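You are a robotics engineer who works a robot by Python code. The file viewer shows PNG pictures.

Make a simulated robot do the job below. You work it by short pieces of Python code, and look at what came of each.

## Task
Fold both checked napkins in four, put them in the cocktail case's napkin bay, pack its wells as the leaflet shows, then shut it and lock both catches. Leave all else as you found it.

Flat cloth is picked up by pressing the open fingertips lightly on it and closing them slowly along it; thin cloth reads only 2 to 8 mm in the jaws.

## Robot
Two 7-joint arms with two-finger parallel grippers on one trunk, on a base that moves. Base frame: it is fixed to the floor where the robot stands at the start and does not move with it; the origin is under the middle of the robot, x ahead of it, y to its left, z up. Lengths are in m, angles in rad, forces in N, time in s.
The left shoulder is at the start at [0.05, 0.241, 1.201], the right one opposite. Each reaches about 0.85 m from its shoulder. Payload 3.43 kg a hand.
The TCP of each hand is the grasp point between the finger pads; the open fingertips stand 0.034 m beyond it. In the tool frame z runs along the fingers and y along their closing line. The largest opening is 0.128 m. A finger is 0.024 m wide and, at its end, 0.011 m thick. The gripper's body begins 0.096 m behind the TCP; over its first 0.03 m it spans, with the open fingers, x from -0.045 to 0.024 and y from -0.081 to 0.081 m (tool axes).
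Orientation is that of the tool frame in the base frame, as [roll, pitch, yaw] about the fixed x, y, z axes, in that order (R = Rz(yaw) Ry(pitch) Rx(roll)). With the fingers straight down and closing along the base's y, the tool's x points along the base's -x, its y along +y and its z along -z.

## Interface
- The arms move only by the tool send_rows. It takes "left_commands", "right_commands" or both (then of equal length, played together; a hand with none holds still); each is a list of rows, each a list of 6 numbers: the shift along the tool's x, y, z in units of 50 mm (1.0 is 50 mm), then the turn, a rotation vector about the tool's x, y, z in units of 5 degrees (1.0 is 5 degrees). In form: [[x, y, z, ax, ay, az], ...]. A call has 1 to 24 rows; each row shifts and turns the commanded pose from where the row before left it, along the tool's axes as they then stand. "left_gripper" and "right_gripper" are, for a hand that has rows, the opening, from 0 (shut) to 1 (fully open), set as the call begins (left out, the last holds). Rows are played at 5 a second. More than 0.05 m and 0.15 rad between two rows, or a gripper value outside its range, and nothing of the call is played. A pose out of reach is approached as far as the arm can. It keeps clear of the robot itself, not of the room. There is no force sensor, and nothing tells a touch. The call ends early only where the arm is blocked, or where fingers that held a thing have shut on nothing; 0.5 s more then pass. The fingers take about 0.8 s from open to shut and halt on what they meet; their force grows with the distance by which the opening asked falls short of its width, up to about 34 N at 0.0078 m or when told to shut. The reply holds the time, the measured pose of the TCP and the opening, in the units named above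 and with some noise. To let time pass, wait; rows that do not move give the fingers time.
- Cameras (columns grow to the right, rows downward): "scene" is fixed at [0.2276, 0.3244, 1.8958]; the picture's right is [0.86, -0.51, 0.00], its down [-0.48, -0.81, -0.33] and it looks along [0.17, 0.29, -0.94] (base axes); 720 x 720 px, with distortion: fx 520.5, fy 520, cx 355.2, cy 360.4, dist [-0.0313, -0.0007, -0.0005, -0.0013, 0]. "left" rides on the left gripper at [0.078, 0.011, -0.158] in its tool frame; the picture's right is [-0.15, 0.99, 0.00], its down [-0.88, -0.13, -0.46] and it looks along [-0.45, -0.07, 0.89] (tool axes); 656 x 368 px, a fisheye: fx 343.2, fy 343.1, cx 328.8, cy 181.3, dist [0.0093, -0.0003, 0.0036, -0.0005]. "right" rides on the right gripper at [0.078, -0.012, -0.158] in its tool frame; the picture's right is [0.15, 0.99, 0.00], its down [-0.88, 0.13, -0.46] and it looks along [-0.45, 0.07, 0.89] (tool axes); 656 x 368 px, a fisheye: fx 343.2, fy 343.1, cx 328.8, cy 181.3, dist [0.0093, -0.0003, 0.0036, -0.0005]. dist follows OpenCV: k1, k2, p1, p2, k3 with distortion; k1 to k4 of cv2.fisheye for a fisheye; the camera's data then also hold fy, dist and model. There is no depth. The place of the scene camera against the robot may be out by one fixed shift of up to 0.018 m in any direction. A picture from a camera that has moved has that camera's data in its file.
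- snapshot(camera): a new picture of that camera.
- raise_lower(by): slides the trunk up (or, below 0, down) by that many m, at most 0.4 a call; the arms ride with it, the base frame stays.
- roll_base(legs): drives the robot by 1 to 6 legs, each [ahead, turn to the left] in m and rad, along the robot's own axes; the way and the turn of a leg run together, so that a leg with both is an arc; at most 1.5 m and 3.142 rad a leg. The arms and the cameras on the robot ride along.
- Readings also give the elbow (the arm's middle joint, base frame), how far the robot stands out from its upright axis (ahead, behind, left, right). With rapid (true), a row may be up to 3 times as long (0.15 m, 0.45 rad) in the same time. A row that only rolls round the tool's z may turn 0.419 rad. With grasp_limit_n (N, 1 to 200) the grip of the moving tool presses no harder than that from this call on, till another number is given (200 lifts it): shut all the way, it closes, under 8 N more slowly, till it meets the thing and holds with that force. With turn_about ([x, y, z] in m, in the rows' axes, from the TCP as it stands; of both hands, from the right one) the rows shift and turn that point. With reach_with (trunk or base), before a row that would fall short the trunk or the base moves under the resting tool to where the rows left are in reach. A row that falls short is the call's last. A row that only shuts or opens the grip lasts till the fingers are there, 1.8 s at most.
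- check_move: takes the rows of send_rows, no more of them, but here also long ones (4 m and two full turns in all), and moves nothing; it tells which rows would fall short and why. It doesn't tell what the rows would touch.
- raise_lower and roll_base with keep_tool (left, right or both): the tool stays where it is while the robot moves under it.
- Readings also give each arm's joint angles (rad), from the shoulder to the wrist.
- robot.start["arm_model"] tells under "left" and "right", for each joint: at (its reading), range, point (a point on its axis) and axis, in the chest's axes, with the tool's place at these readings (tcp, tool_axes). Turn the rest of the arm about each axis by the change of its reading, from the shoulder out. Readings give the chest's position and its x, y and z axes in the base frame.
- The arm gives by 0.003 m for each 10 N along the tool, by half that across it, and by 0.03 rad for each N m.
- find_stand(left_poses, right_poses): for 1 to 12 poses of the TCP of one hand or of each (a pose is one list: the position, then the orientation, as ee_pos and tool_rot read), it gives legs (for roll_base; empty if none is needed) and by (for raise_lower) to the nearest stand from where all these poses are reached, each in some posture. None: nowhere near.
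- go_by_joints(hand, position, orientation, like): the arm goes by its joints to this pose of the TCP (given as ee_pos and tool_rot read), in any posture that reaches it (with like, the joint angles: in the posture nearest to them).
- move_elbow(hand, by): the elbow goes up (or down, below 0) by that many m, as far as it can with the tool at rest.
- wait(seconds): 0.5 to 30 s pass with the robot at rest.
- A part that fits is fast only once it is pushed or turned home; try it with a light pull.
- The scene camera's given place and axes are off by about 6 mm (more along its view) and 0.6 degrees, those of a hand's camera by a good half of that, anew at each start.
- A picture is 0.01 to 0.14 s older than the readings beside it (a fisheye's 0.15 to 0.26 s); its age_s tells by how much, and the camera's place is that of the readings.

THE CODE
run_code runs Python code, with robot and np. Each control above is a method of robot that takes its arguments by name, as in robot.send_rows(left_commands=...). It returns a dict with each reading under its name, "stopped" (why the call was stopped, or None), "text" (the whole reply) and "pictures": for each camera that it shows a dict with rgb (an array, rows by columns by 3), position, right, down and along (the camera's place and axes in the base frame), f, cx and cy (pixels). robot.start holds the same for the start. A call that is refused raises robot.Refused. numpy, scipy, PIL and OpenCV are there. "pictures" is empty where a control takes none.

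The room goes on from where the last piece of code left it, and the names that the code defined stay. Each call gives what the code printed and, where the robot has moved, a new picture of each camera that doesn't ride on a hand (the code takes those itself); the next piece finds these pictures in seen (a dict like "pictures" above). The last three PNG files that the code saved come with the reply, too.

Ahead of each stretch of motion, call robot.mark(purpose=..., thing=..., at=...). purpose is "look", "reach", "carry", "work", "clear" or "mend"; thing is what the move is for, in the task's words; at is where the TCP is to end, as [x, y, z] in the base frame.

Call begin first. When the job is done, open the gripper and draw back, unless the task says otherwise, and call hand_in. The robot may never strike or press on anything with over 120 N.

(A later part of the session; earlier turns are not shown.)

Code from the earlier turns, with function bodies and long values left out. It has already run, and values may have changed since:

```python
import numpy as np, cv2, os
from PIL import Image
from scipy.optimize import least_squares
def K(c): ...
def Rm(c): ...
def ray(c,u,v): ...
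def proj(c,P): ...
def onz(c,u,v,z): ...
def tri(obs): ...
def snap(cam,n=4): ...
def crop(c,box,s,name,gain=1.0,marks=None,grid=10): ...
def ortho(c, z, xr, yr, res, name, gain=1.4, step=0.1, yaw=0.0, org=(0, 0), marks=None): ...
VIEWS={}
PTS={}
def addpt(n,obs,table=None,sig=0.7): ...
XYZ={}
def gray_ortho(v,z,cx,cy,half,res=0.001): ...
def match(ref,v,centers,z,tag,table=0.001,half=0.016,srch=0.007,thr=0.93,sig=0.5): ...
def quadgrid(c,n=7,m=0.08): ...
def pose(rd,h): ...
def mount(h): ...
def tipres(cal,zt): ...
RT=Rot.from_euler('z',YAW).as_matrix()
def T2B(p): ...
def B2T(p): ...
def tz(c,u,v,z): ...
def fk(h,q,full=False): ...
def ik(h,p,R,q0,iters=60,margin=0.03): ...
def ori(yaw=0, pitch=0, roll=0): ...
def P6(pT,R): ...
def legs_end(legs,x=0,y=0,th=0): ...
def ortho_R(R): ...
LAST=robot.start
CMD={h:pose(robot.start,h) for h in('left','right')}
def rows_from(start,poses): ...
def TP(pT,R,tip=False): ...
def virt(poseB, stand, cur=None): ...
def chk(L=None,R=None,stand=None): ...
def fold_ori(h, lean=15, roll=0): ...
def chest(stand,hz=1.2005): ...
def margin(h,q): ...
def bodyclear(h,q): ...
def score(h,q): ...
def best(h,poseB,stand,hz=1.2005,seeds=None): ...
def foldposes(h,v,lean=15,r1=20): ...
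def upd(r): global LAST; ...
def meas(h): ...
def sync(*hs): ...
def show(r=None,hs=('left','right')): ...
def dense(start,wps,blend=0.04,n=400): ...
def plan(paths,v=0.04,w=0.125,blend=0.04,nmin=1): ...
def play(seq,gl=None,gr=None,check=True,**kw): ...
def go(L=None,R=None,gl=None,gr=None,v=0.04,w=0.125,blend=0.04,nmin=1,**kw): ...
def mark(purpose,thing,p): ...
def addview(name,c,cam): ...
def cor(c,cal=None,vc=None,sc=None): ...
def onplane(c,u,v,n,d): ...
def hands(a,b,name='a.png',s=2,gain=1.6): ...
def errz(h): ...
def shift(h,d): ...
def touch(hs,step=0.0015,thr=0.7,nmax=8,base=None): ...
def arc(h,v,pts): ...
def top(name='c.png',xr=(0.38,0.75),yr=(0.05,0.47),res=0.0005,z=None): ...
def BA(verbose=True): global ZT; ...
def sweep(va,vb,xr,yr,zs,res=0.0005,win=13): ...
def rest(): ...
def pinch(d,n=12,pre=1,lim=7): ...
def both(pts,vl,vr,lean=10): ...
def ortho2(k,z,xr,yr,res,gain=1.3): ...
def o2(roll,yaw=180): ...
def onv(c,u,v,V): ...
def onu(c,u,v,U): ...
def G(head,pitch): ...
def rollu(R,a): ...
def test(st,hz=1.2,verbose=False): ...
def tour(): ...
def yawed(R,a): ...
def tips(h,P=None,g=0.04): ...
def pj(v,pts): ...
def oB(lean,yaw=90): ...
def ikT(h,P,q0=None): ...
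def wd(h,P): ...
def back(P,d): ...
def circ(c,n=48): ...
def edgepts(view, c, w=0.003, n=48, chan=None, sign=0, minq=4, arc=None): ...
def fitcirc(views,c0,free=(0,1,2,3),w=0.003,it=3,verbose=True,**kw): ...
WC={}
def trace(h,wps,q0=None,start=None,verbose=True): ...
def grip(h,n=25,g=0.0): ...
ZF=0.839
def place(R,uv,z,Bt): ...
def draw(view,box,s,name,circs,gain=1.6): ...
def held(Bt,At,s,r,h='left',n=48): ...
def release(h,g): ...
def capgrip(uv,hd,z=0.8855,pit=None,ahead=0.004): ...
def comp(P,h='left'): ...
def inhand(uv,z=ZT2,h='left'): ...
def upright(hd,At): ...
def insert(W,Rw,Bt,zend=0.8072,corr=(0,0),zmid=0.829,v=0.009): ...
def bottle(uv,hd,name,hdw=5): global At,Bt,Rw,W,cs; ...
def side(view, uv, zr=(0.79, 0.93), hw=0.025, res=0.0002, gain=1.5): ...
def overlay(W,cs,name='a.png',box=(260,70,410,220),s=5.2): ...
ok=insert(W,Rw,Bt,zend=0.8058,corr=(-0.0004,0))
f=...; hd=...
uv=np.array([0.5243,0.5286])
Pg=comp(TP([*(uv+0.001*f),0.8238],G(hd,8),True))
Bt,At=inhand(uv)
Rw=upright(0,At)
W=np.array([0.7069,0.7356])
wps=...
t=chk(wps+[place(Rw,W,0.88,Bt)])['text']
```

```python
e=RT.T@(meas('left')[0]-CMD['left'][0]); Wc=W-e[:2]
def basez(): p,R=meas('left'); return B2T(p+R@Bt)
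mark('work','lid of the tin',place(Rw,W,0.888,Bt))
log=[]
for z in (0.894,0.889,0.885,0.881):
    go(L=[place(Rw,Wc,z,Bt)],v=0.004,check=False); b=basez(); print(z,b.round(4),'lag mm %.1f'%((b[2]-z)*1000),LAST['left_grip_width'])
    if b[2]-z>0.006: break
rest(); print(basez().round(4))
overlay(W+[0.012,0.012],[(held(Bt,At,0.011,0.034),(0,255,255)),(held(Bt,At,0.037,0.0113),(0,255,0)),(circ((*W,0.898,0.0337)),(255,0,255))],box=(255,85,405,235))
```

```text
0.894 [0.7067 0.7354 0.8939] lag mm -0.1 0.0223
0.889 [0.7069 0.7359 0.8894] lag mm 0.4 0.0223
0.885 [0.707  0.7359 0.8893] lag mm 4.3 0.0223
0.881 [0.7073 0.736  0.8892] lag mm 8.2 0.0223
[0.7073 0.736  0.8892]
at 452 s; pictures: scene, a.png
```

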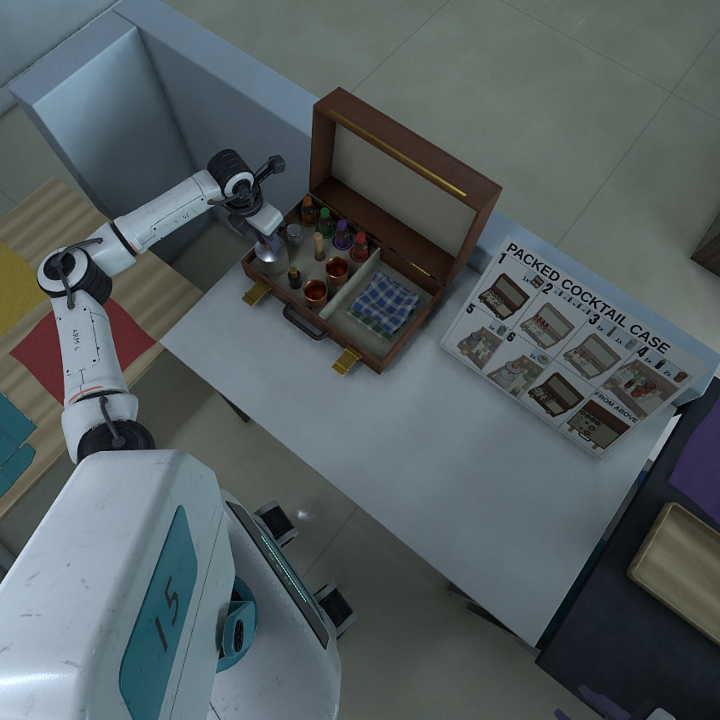

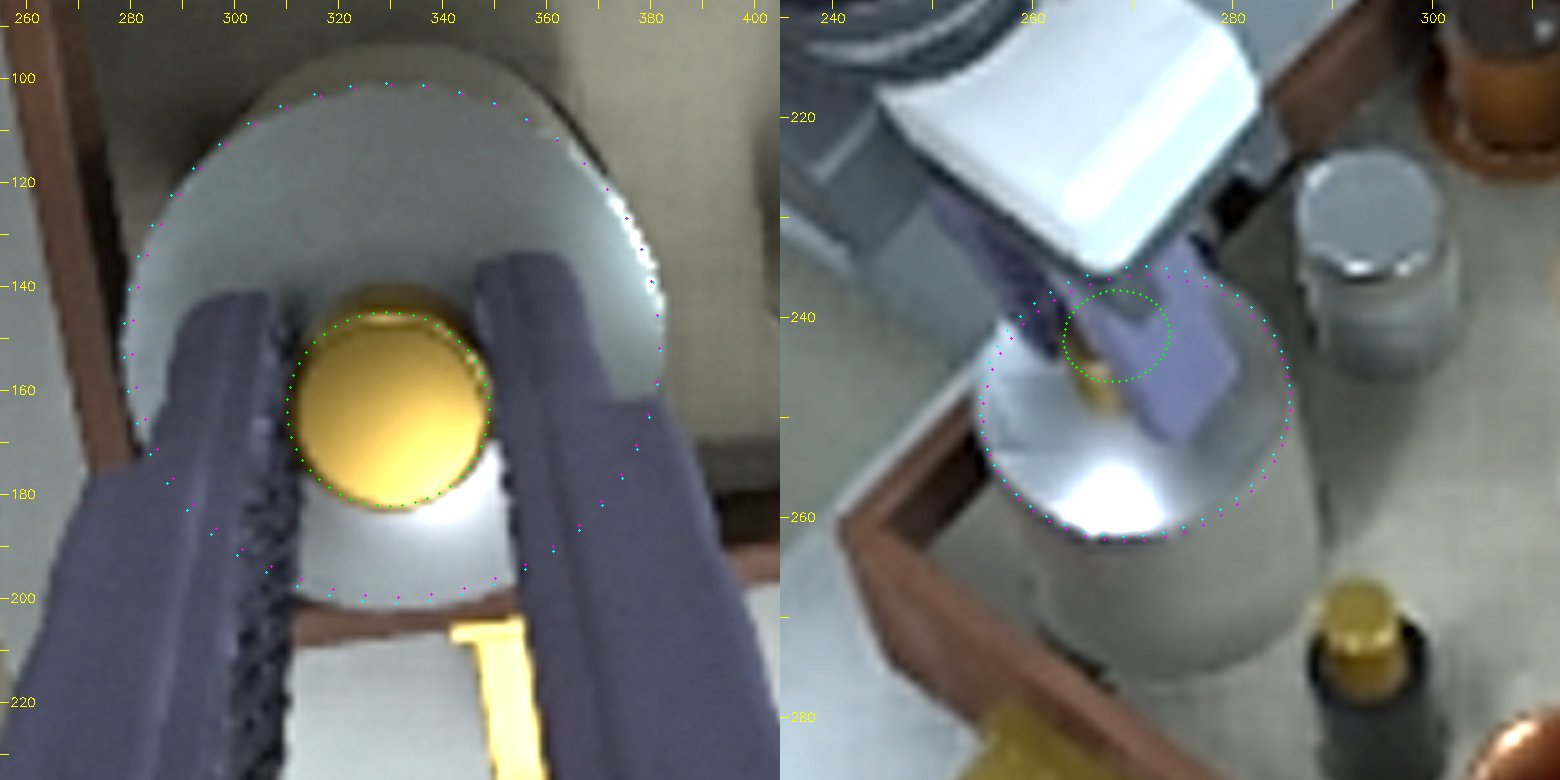

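```python
for z in (0.877,0.8735):
    go(L=[place(Rw,Wc,z,Bt)],v=0.004,check=False); b=basez(); print(z,b.round(4),'lag mm %.1f'%((b[2]-z)*1000),LAST['left_grip_width'])
addview('Sa',snap('scene',6),'scene'); addview('La0',snap('left',4),'left')
go(L=[place(Rw,Wc,0.897,Bt)],v=0.006,check=False); b=basez(); print(b.round(4),'lag mm %.1f'%((b[2]-0.897)*1000))
rest(); addview('Sb',snap('scene',6),'scene'); addview('La1',snap('left',4),'left')
Image.fromarray(np.vstack([np.hstack([crop(VIEWS[k],(240,220,310,290),10,None,1.8) for k in('Sa','Sb')]),np.hstack([crop(VIEWS[k],(260,80,400,220),5,None,1.6) for k in('La0','La1')])])).save('a.png')
```

```text
0.877 [0.7075 0.7358 0.8892] lag mm 12.2 0.0223
0.8735 [0.7075 0.7358 0.889 ] lag mm 15.5 0.0226
[0.7066 0.7354 0.8973] lag mm 0.3
at 454 s; pictures: scene, a.png
```

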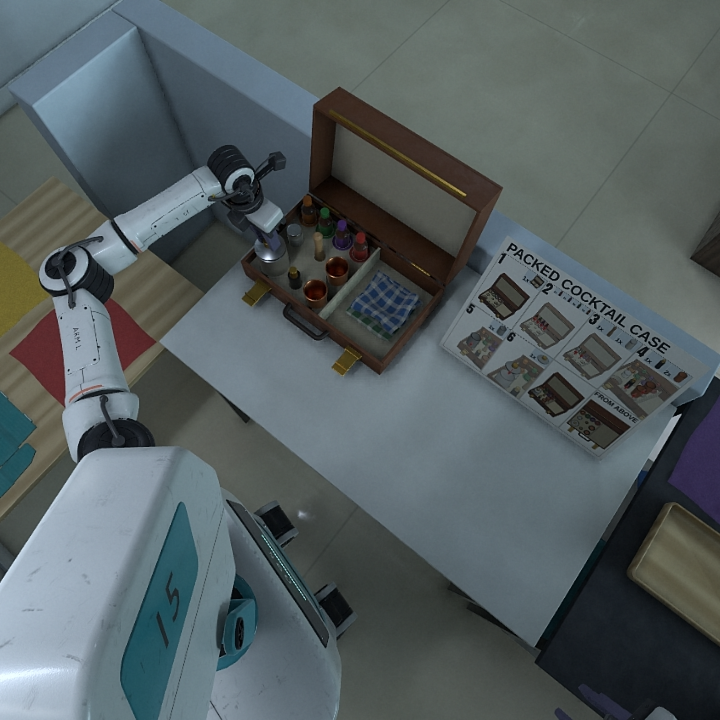

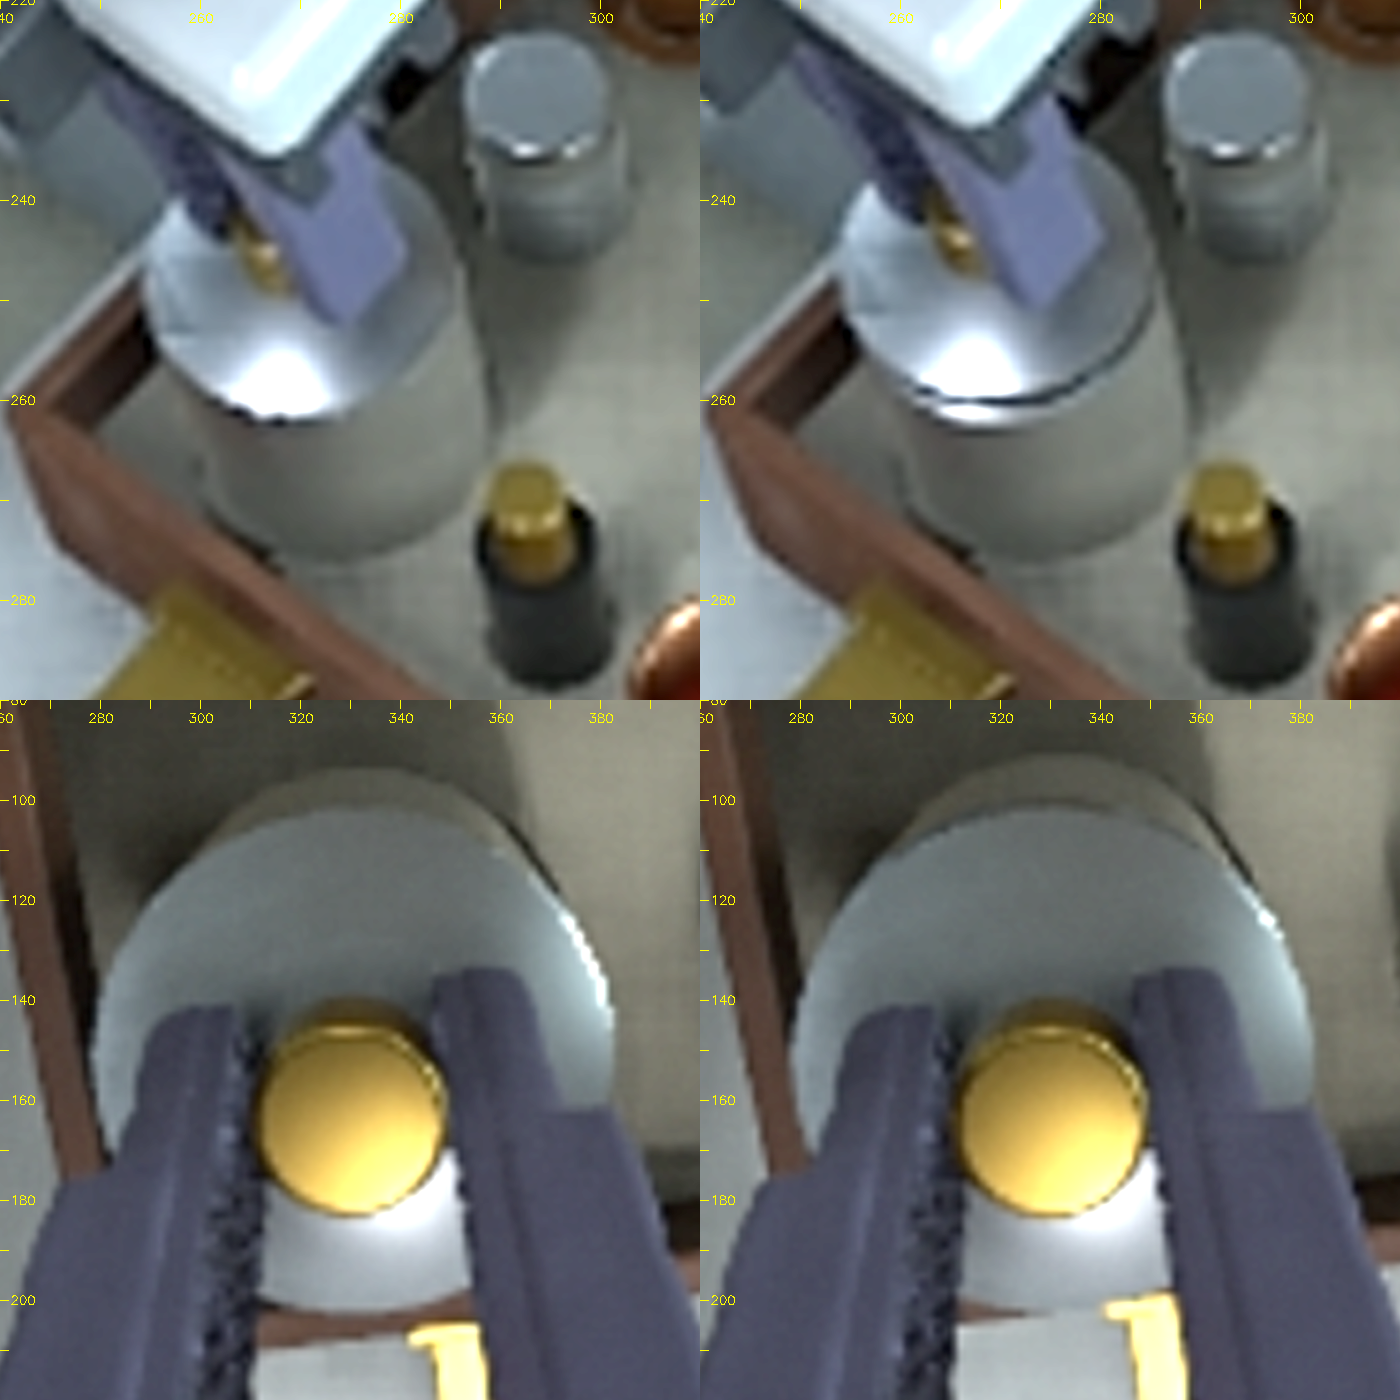

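```python
mark('work','lid of the tin',place(Rw,W,0.889,Bt))
go(L=[place(Rw,Wc,0.903,Bt)],v=0.006,check=False)
go(L=[place(Rw,Wc,0.889,Bt),place(Rw,Wc,0.8685,Bt)],v=0.005,check=False); b=basez(); print(b.round(4),'lag mm %.1f'%((b[2]-0.8685)*1000),LAST['left_grip_width'],B2T(LAST['chest position']))
addview('La0',snap('left',4),'left'); addview('Sa',snap('scene',6),'scene')
for z in (0.8905,0.893,0.896):
    go(L=[place(Rw,Wc,z,Bt)],v=0.007,check=False); b=basez(); print(z,b.round(4),'lag mm %.1f'%((b[2]-z)*1000))
rest(); addview('Sb',snap('scene',6),'scene'); addview('La1',snap('left',4),'left')
Image.fromarray(np.vstack([np.hstack([crop(VIEWS[k],(240,220,310,290),10,None,1.8) for k in('Sa','Sb')]),np.hstack([crop(VIEWS[k],(260,80,400,220),5,None,1.6) for k in('La0','La1')])])).save('a.png')
Image.fromarray(np.hstack([crop(VIEWS['Lk2'],(70,110,230,260),5,None,1.4),crop(VIEWS['Lk2'],(130,0,360,165),750/165,None,1.4)[:750]])).save('b.png')
```

```text
[0.7075 0.7354 0.8885] lag mm 20.0 0.0226 [0.119  0.2977 1.2011]
0.8905 [0.7068 0.7355 0.8907] lag mm 0.2
0.893 [0.7069 0.7356 0.8931] lag mm 0.1
0.896 [0.7069 0.7356 0.8962] lag mm 0.2
at 460 s; pictures: scene, a.png, b.png
```

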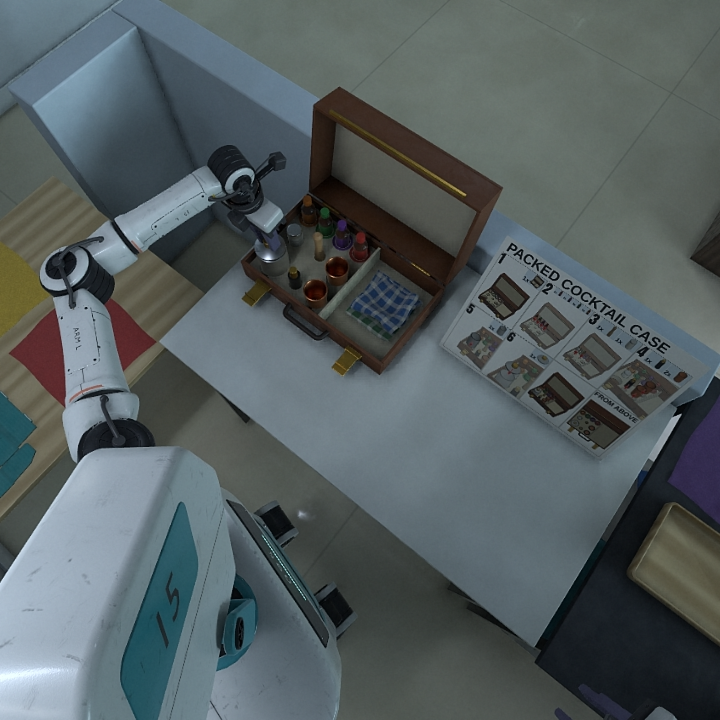

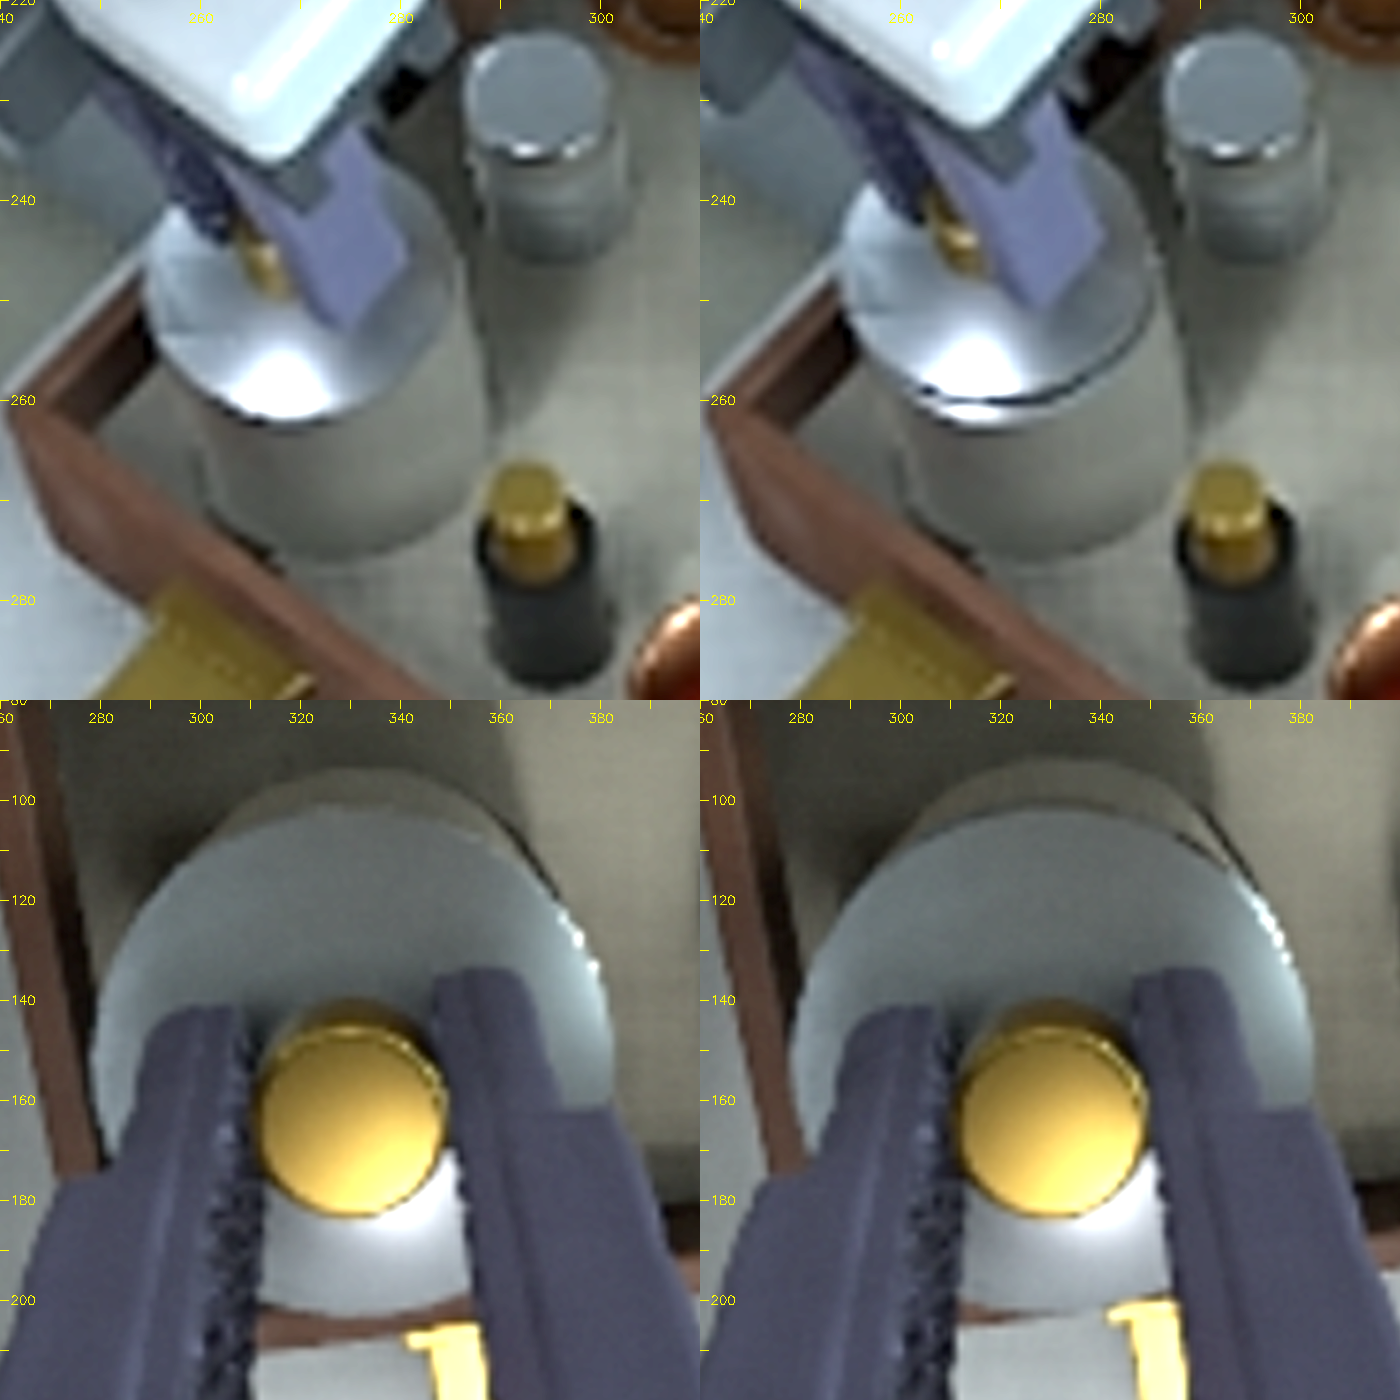

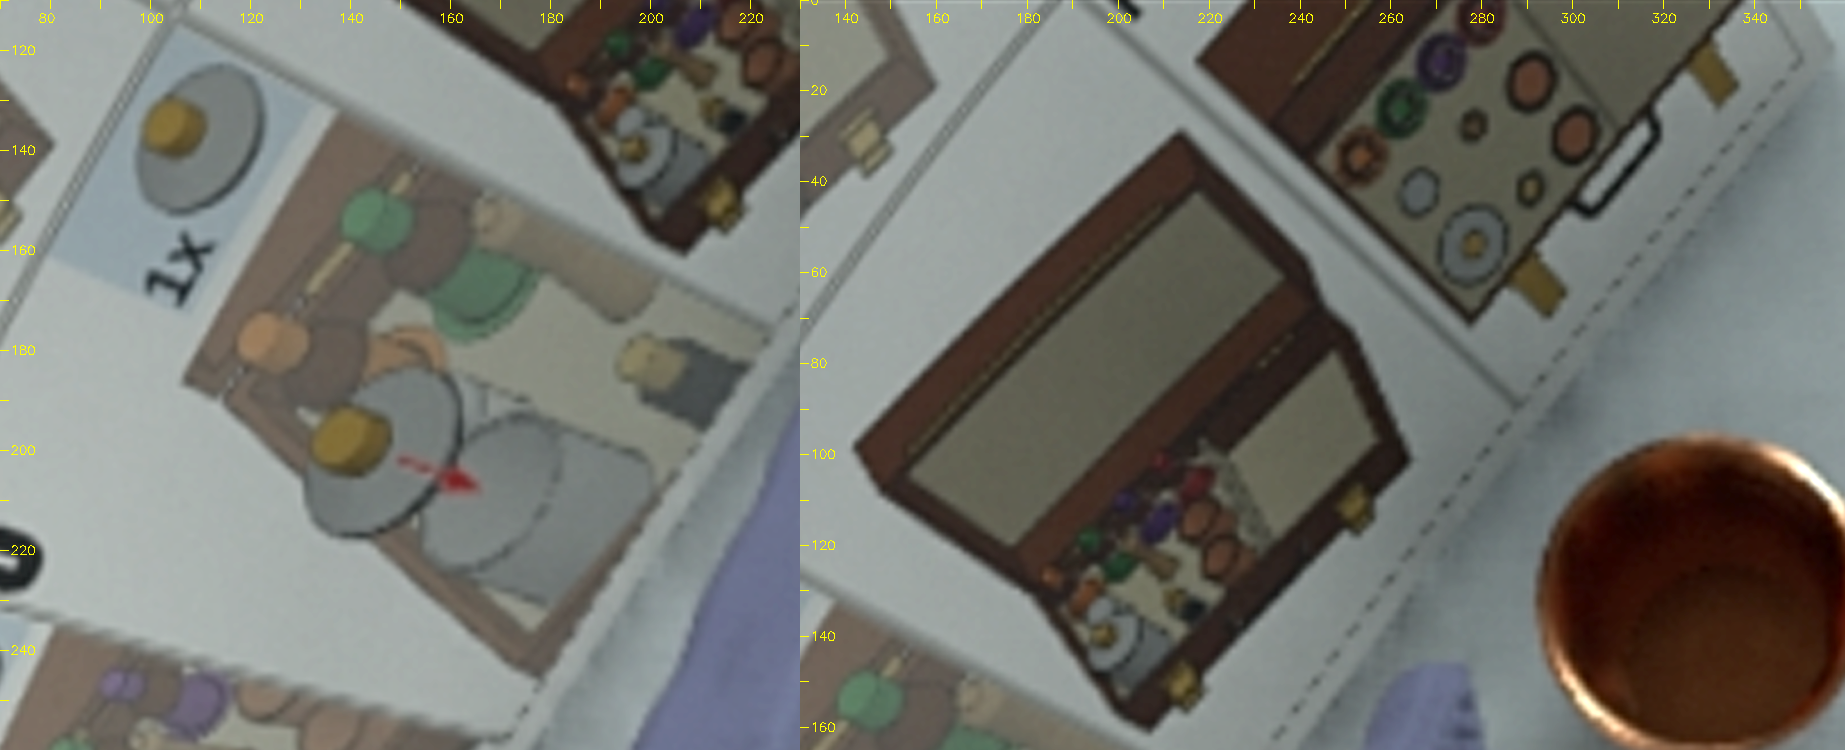

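```python
go(L=[place(Rw,Wc,0.8878,Bt)],v=0.004,check=False); print(basez().round(4))
mark('clear','lid of the tin',back(CMD['left'],0.04))
release('left',0.04); show(hs=['left'])
crop(VIEWS['S0'],(295,75,515,305),6,'a.png',1.9)
crop(VIEWS['Lb1'],(0,0,300,368),3.5,'b.png',1.6)
print([k for k in VIEWS]); print({k:np.round(B2T(XYZ[k]),4).tolist() for k in XYZ if k in PTS and PTS[k]['table'] is None})
```

```text
[0.7068 0.7358 0.8886]
left tcp [0.7034 0.7358 0.9464] tip [0.7081 0.7358 0.9127] err mm [ 0.5 -0.8 -0.5] deg [ 0.1 -0.1  0.1] grip 0.0396 q [ 1.04  1.35 -0.98  1.41 -1.73  1.48  0.26]
t 461.6 chest [0.1223 0.2999 1.2008]
['S0', 'L0', 'R0', 'L1', 'L2', 'R2', 'L3', 'R3', 'L4', 'R4', 'S', 'L5', 'R5', 'S5', 'L6', 'R6', 'L7', 'R7', 'L8', 'Lg', 'Rg', 'L9', 'S9', 'La', 'Ra', 'Lb0', 'Rb0', 'Lb1', 'Lb2', 'Lr', 'Lc1', 'Lh', 'Lp', 'Lo', 'Lm', 'Ls', 'Lk', 'Lk2', 'Lt', 'Lu', 'Lv', 'Lw', 'Sa', 'La0', 'Sb', 'La1']
{'red': [0.5597, 0.414, 0.9], 'knob': [0.5242, 0.5289, 0.8323], 'orange': [0.7412, 0.221, 0.9013], 'cup': [0.7218, 0.3423, 0.8699], 'salt': [0.5007, 0.6197, 0.8702], 'w_orange': [0.8494, 0.7526, 0.8389], 'w_salt': [0.785, 0.7384, 0.8379], 'green': [0.7196, 0.1405, 0.9033], 'caseFRi': [0.6605, 0.3852, 0.8795]}
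at 462 s; pictures: scene, a.png, b.png
```

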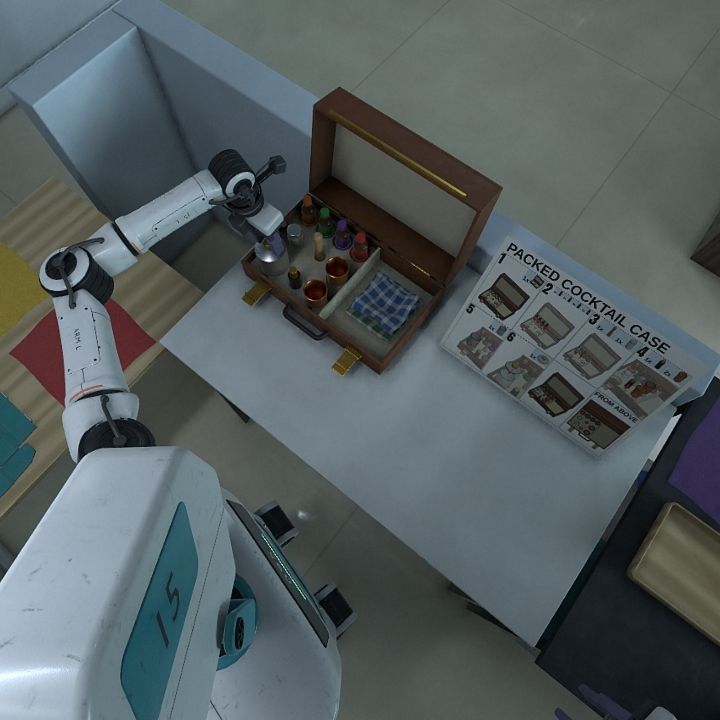

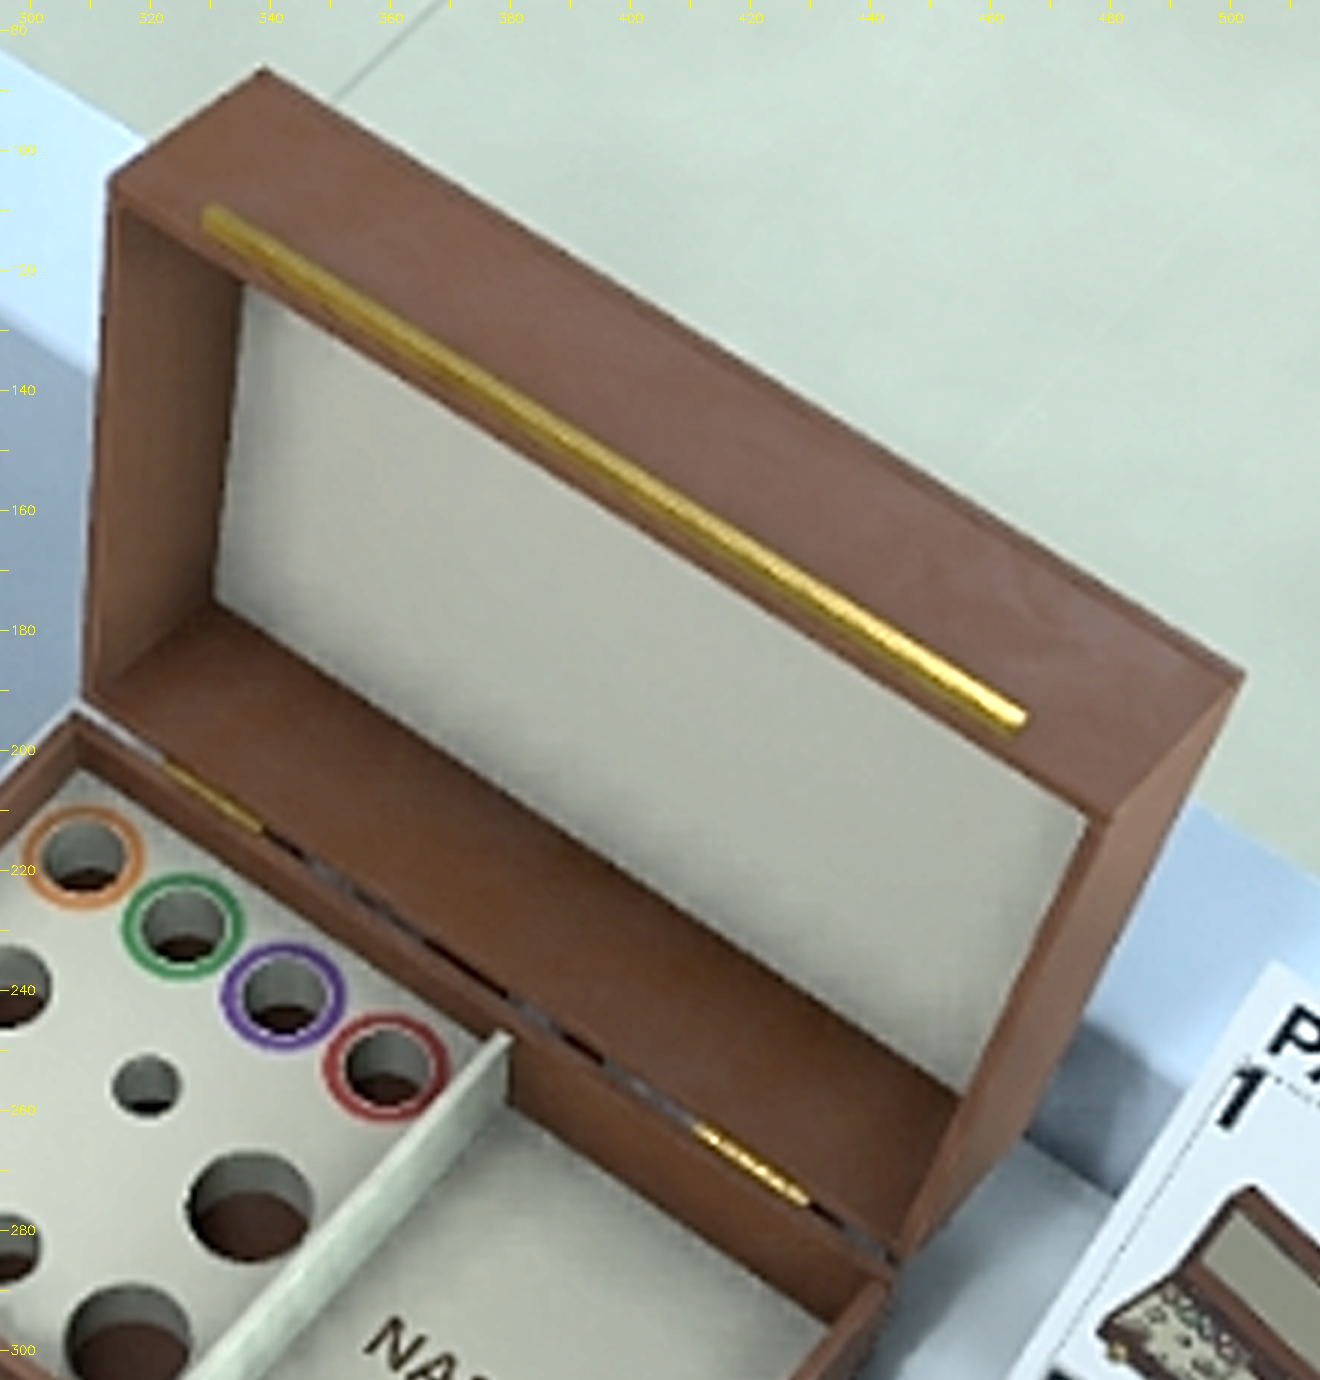

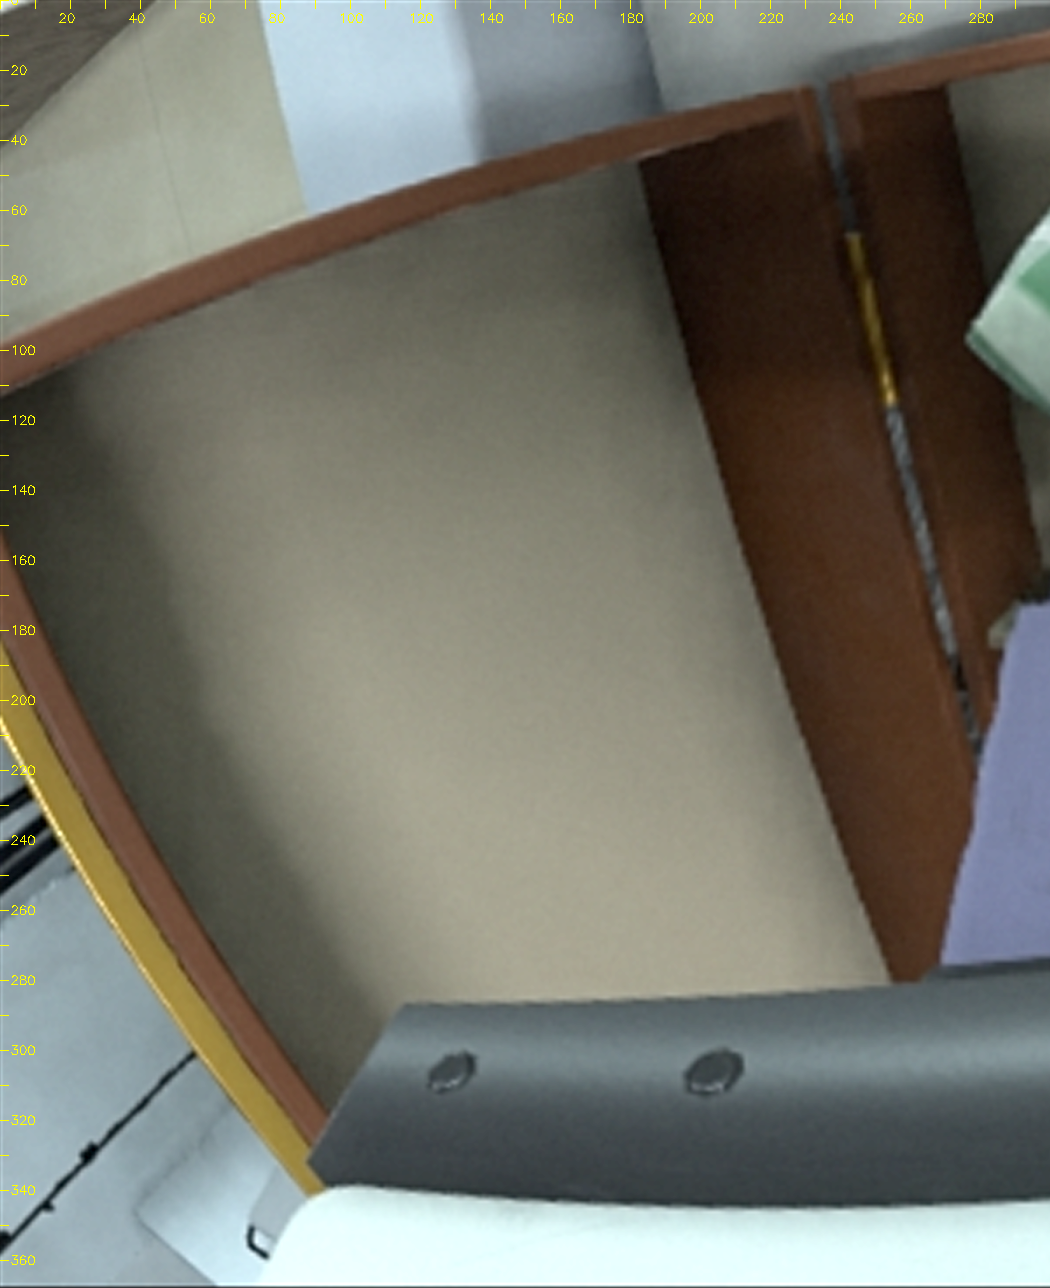

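```python
def onV(view,px,py,v):
    V=cor(view); o=B2T(V['position']); d=RT.T@ray(V,px,py); return o+d*(v-o[1])/d[1]
def pair(pR,pL,vR=0.387,vL=0.787):
    f=lambda x: np.r_[proj(cor('S0'),T2B([x[0],vR,x[1]]))[0]-pR,proj(cor('S0'),T2B([x[0],vL,x[1]]))[0]-pL]
    s=least_squares(f,[0.93,1.0]); return s.x.round(4),s.fun.round(1)
print('rim top',pair((479.5,212),(313,104.5))); print('outer top',pair((502.5,187.5),(339,86))); print('rim low',pair((445,285.5),(308.7,190.7)))
print('base rear top',pair((444,288),(308,193.5)))
def uzmap(view,vr,ur,zr,res=0.0002,gain=1.6):
    V=cor(view); uu=np.arange(ur[0],ur[1],res); zz=np.arange(zr[1],zr[0],-res); Z,U=np.meshgrid(zz,uu,indexing='ij'); acc=0
    vs=np.linspace(*vr,7)
    for v in vs:
        m=proj(V,np.stack([U,np.full_like(U,v),Z],-1).reshape(-1,3)@RT.T).reshape(*Z.shape,2).astype(np.float32)
        acc=acc+cv2.remap(V['rgb'],m[...,0],m[...,1],cv2.INTER_CUBIC).astype(float)
    o=(255*((acc/len(vs)/255.)*gain).clip(0,1)**0.85).astype(np.uint8).copy()
    for z in np.arange(np.ceil(zr[0]*100)/100,zr[1],0.01):
        r=int(round((zr[1]-z)/res)); cv2.putText(o,'%.2f'%z,(0,r+4),0,0.4,(0,255,255),1)
        for u in np.arange(np.ceil(ur[0]*100)/100,ur[1],0.01): cv2.circle(o,(int(round((u-ur[0])/res)),r),1,(0,255,255),-1)
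    for u in np.arange(np.ceil(ur[0]*100)/100,ur[1],0.01): cv2.putText(o,'%.2f'%u,(int(round((u-ur[0])/res))-14,12),0,0.4,(0,255,255),1)
    return o
ur,zr=(0.90,1.04),(1.04,1.13)
a=uzmap('S0',(0.5,0.6),ur,zr); b=uzmap('Lb1',(0.50,0.56),ur,zr)
Image.fromarray(np.vstack([np.hstack([a,b]),np.hstack([(a//2+b//2),a*0])])).save('a.png')
ur,zr=(0.585,0.685),(0.80,0.88)
ims=[uzmap(k,(0.452,0.470),ur,zr,gain=1.3) for k in('S0','Lb1','Lr','Lc1','Lb2','Lt')]
Image.fromarray(np.vstack([np.hstack(ims[:3]),np.hstack(ims[3:])])).save('b.png')
Image.fromarray(np.hstack([crop(VIEWS['Lc1'],(120,50,270,170),6,None,1.4),crop(VIEWS['Lb2'],(0,40,90,160),6,None,1.4)])).save('c.png')
```

```text
rim top (array([0.9317, 1.0972]), array([ 0.6, -0.1, -0.4,  0.3]))
outer top (array([1.0134, 1.085 ]), array([ 0.2,  0.2, -0.1, -0.1]))
rim low (array([0.8909, 0.8708]), array([ 1.1,  0.3, -0.6,  0.1]))
base rear top (array([0.888 , 0.8634]), array([ 0.8,  0.3, -0.4,  0.1]))
at 462 s; pictures: a.png, b.png, c.png
```

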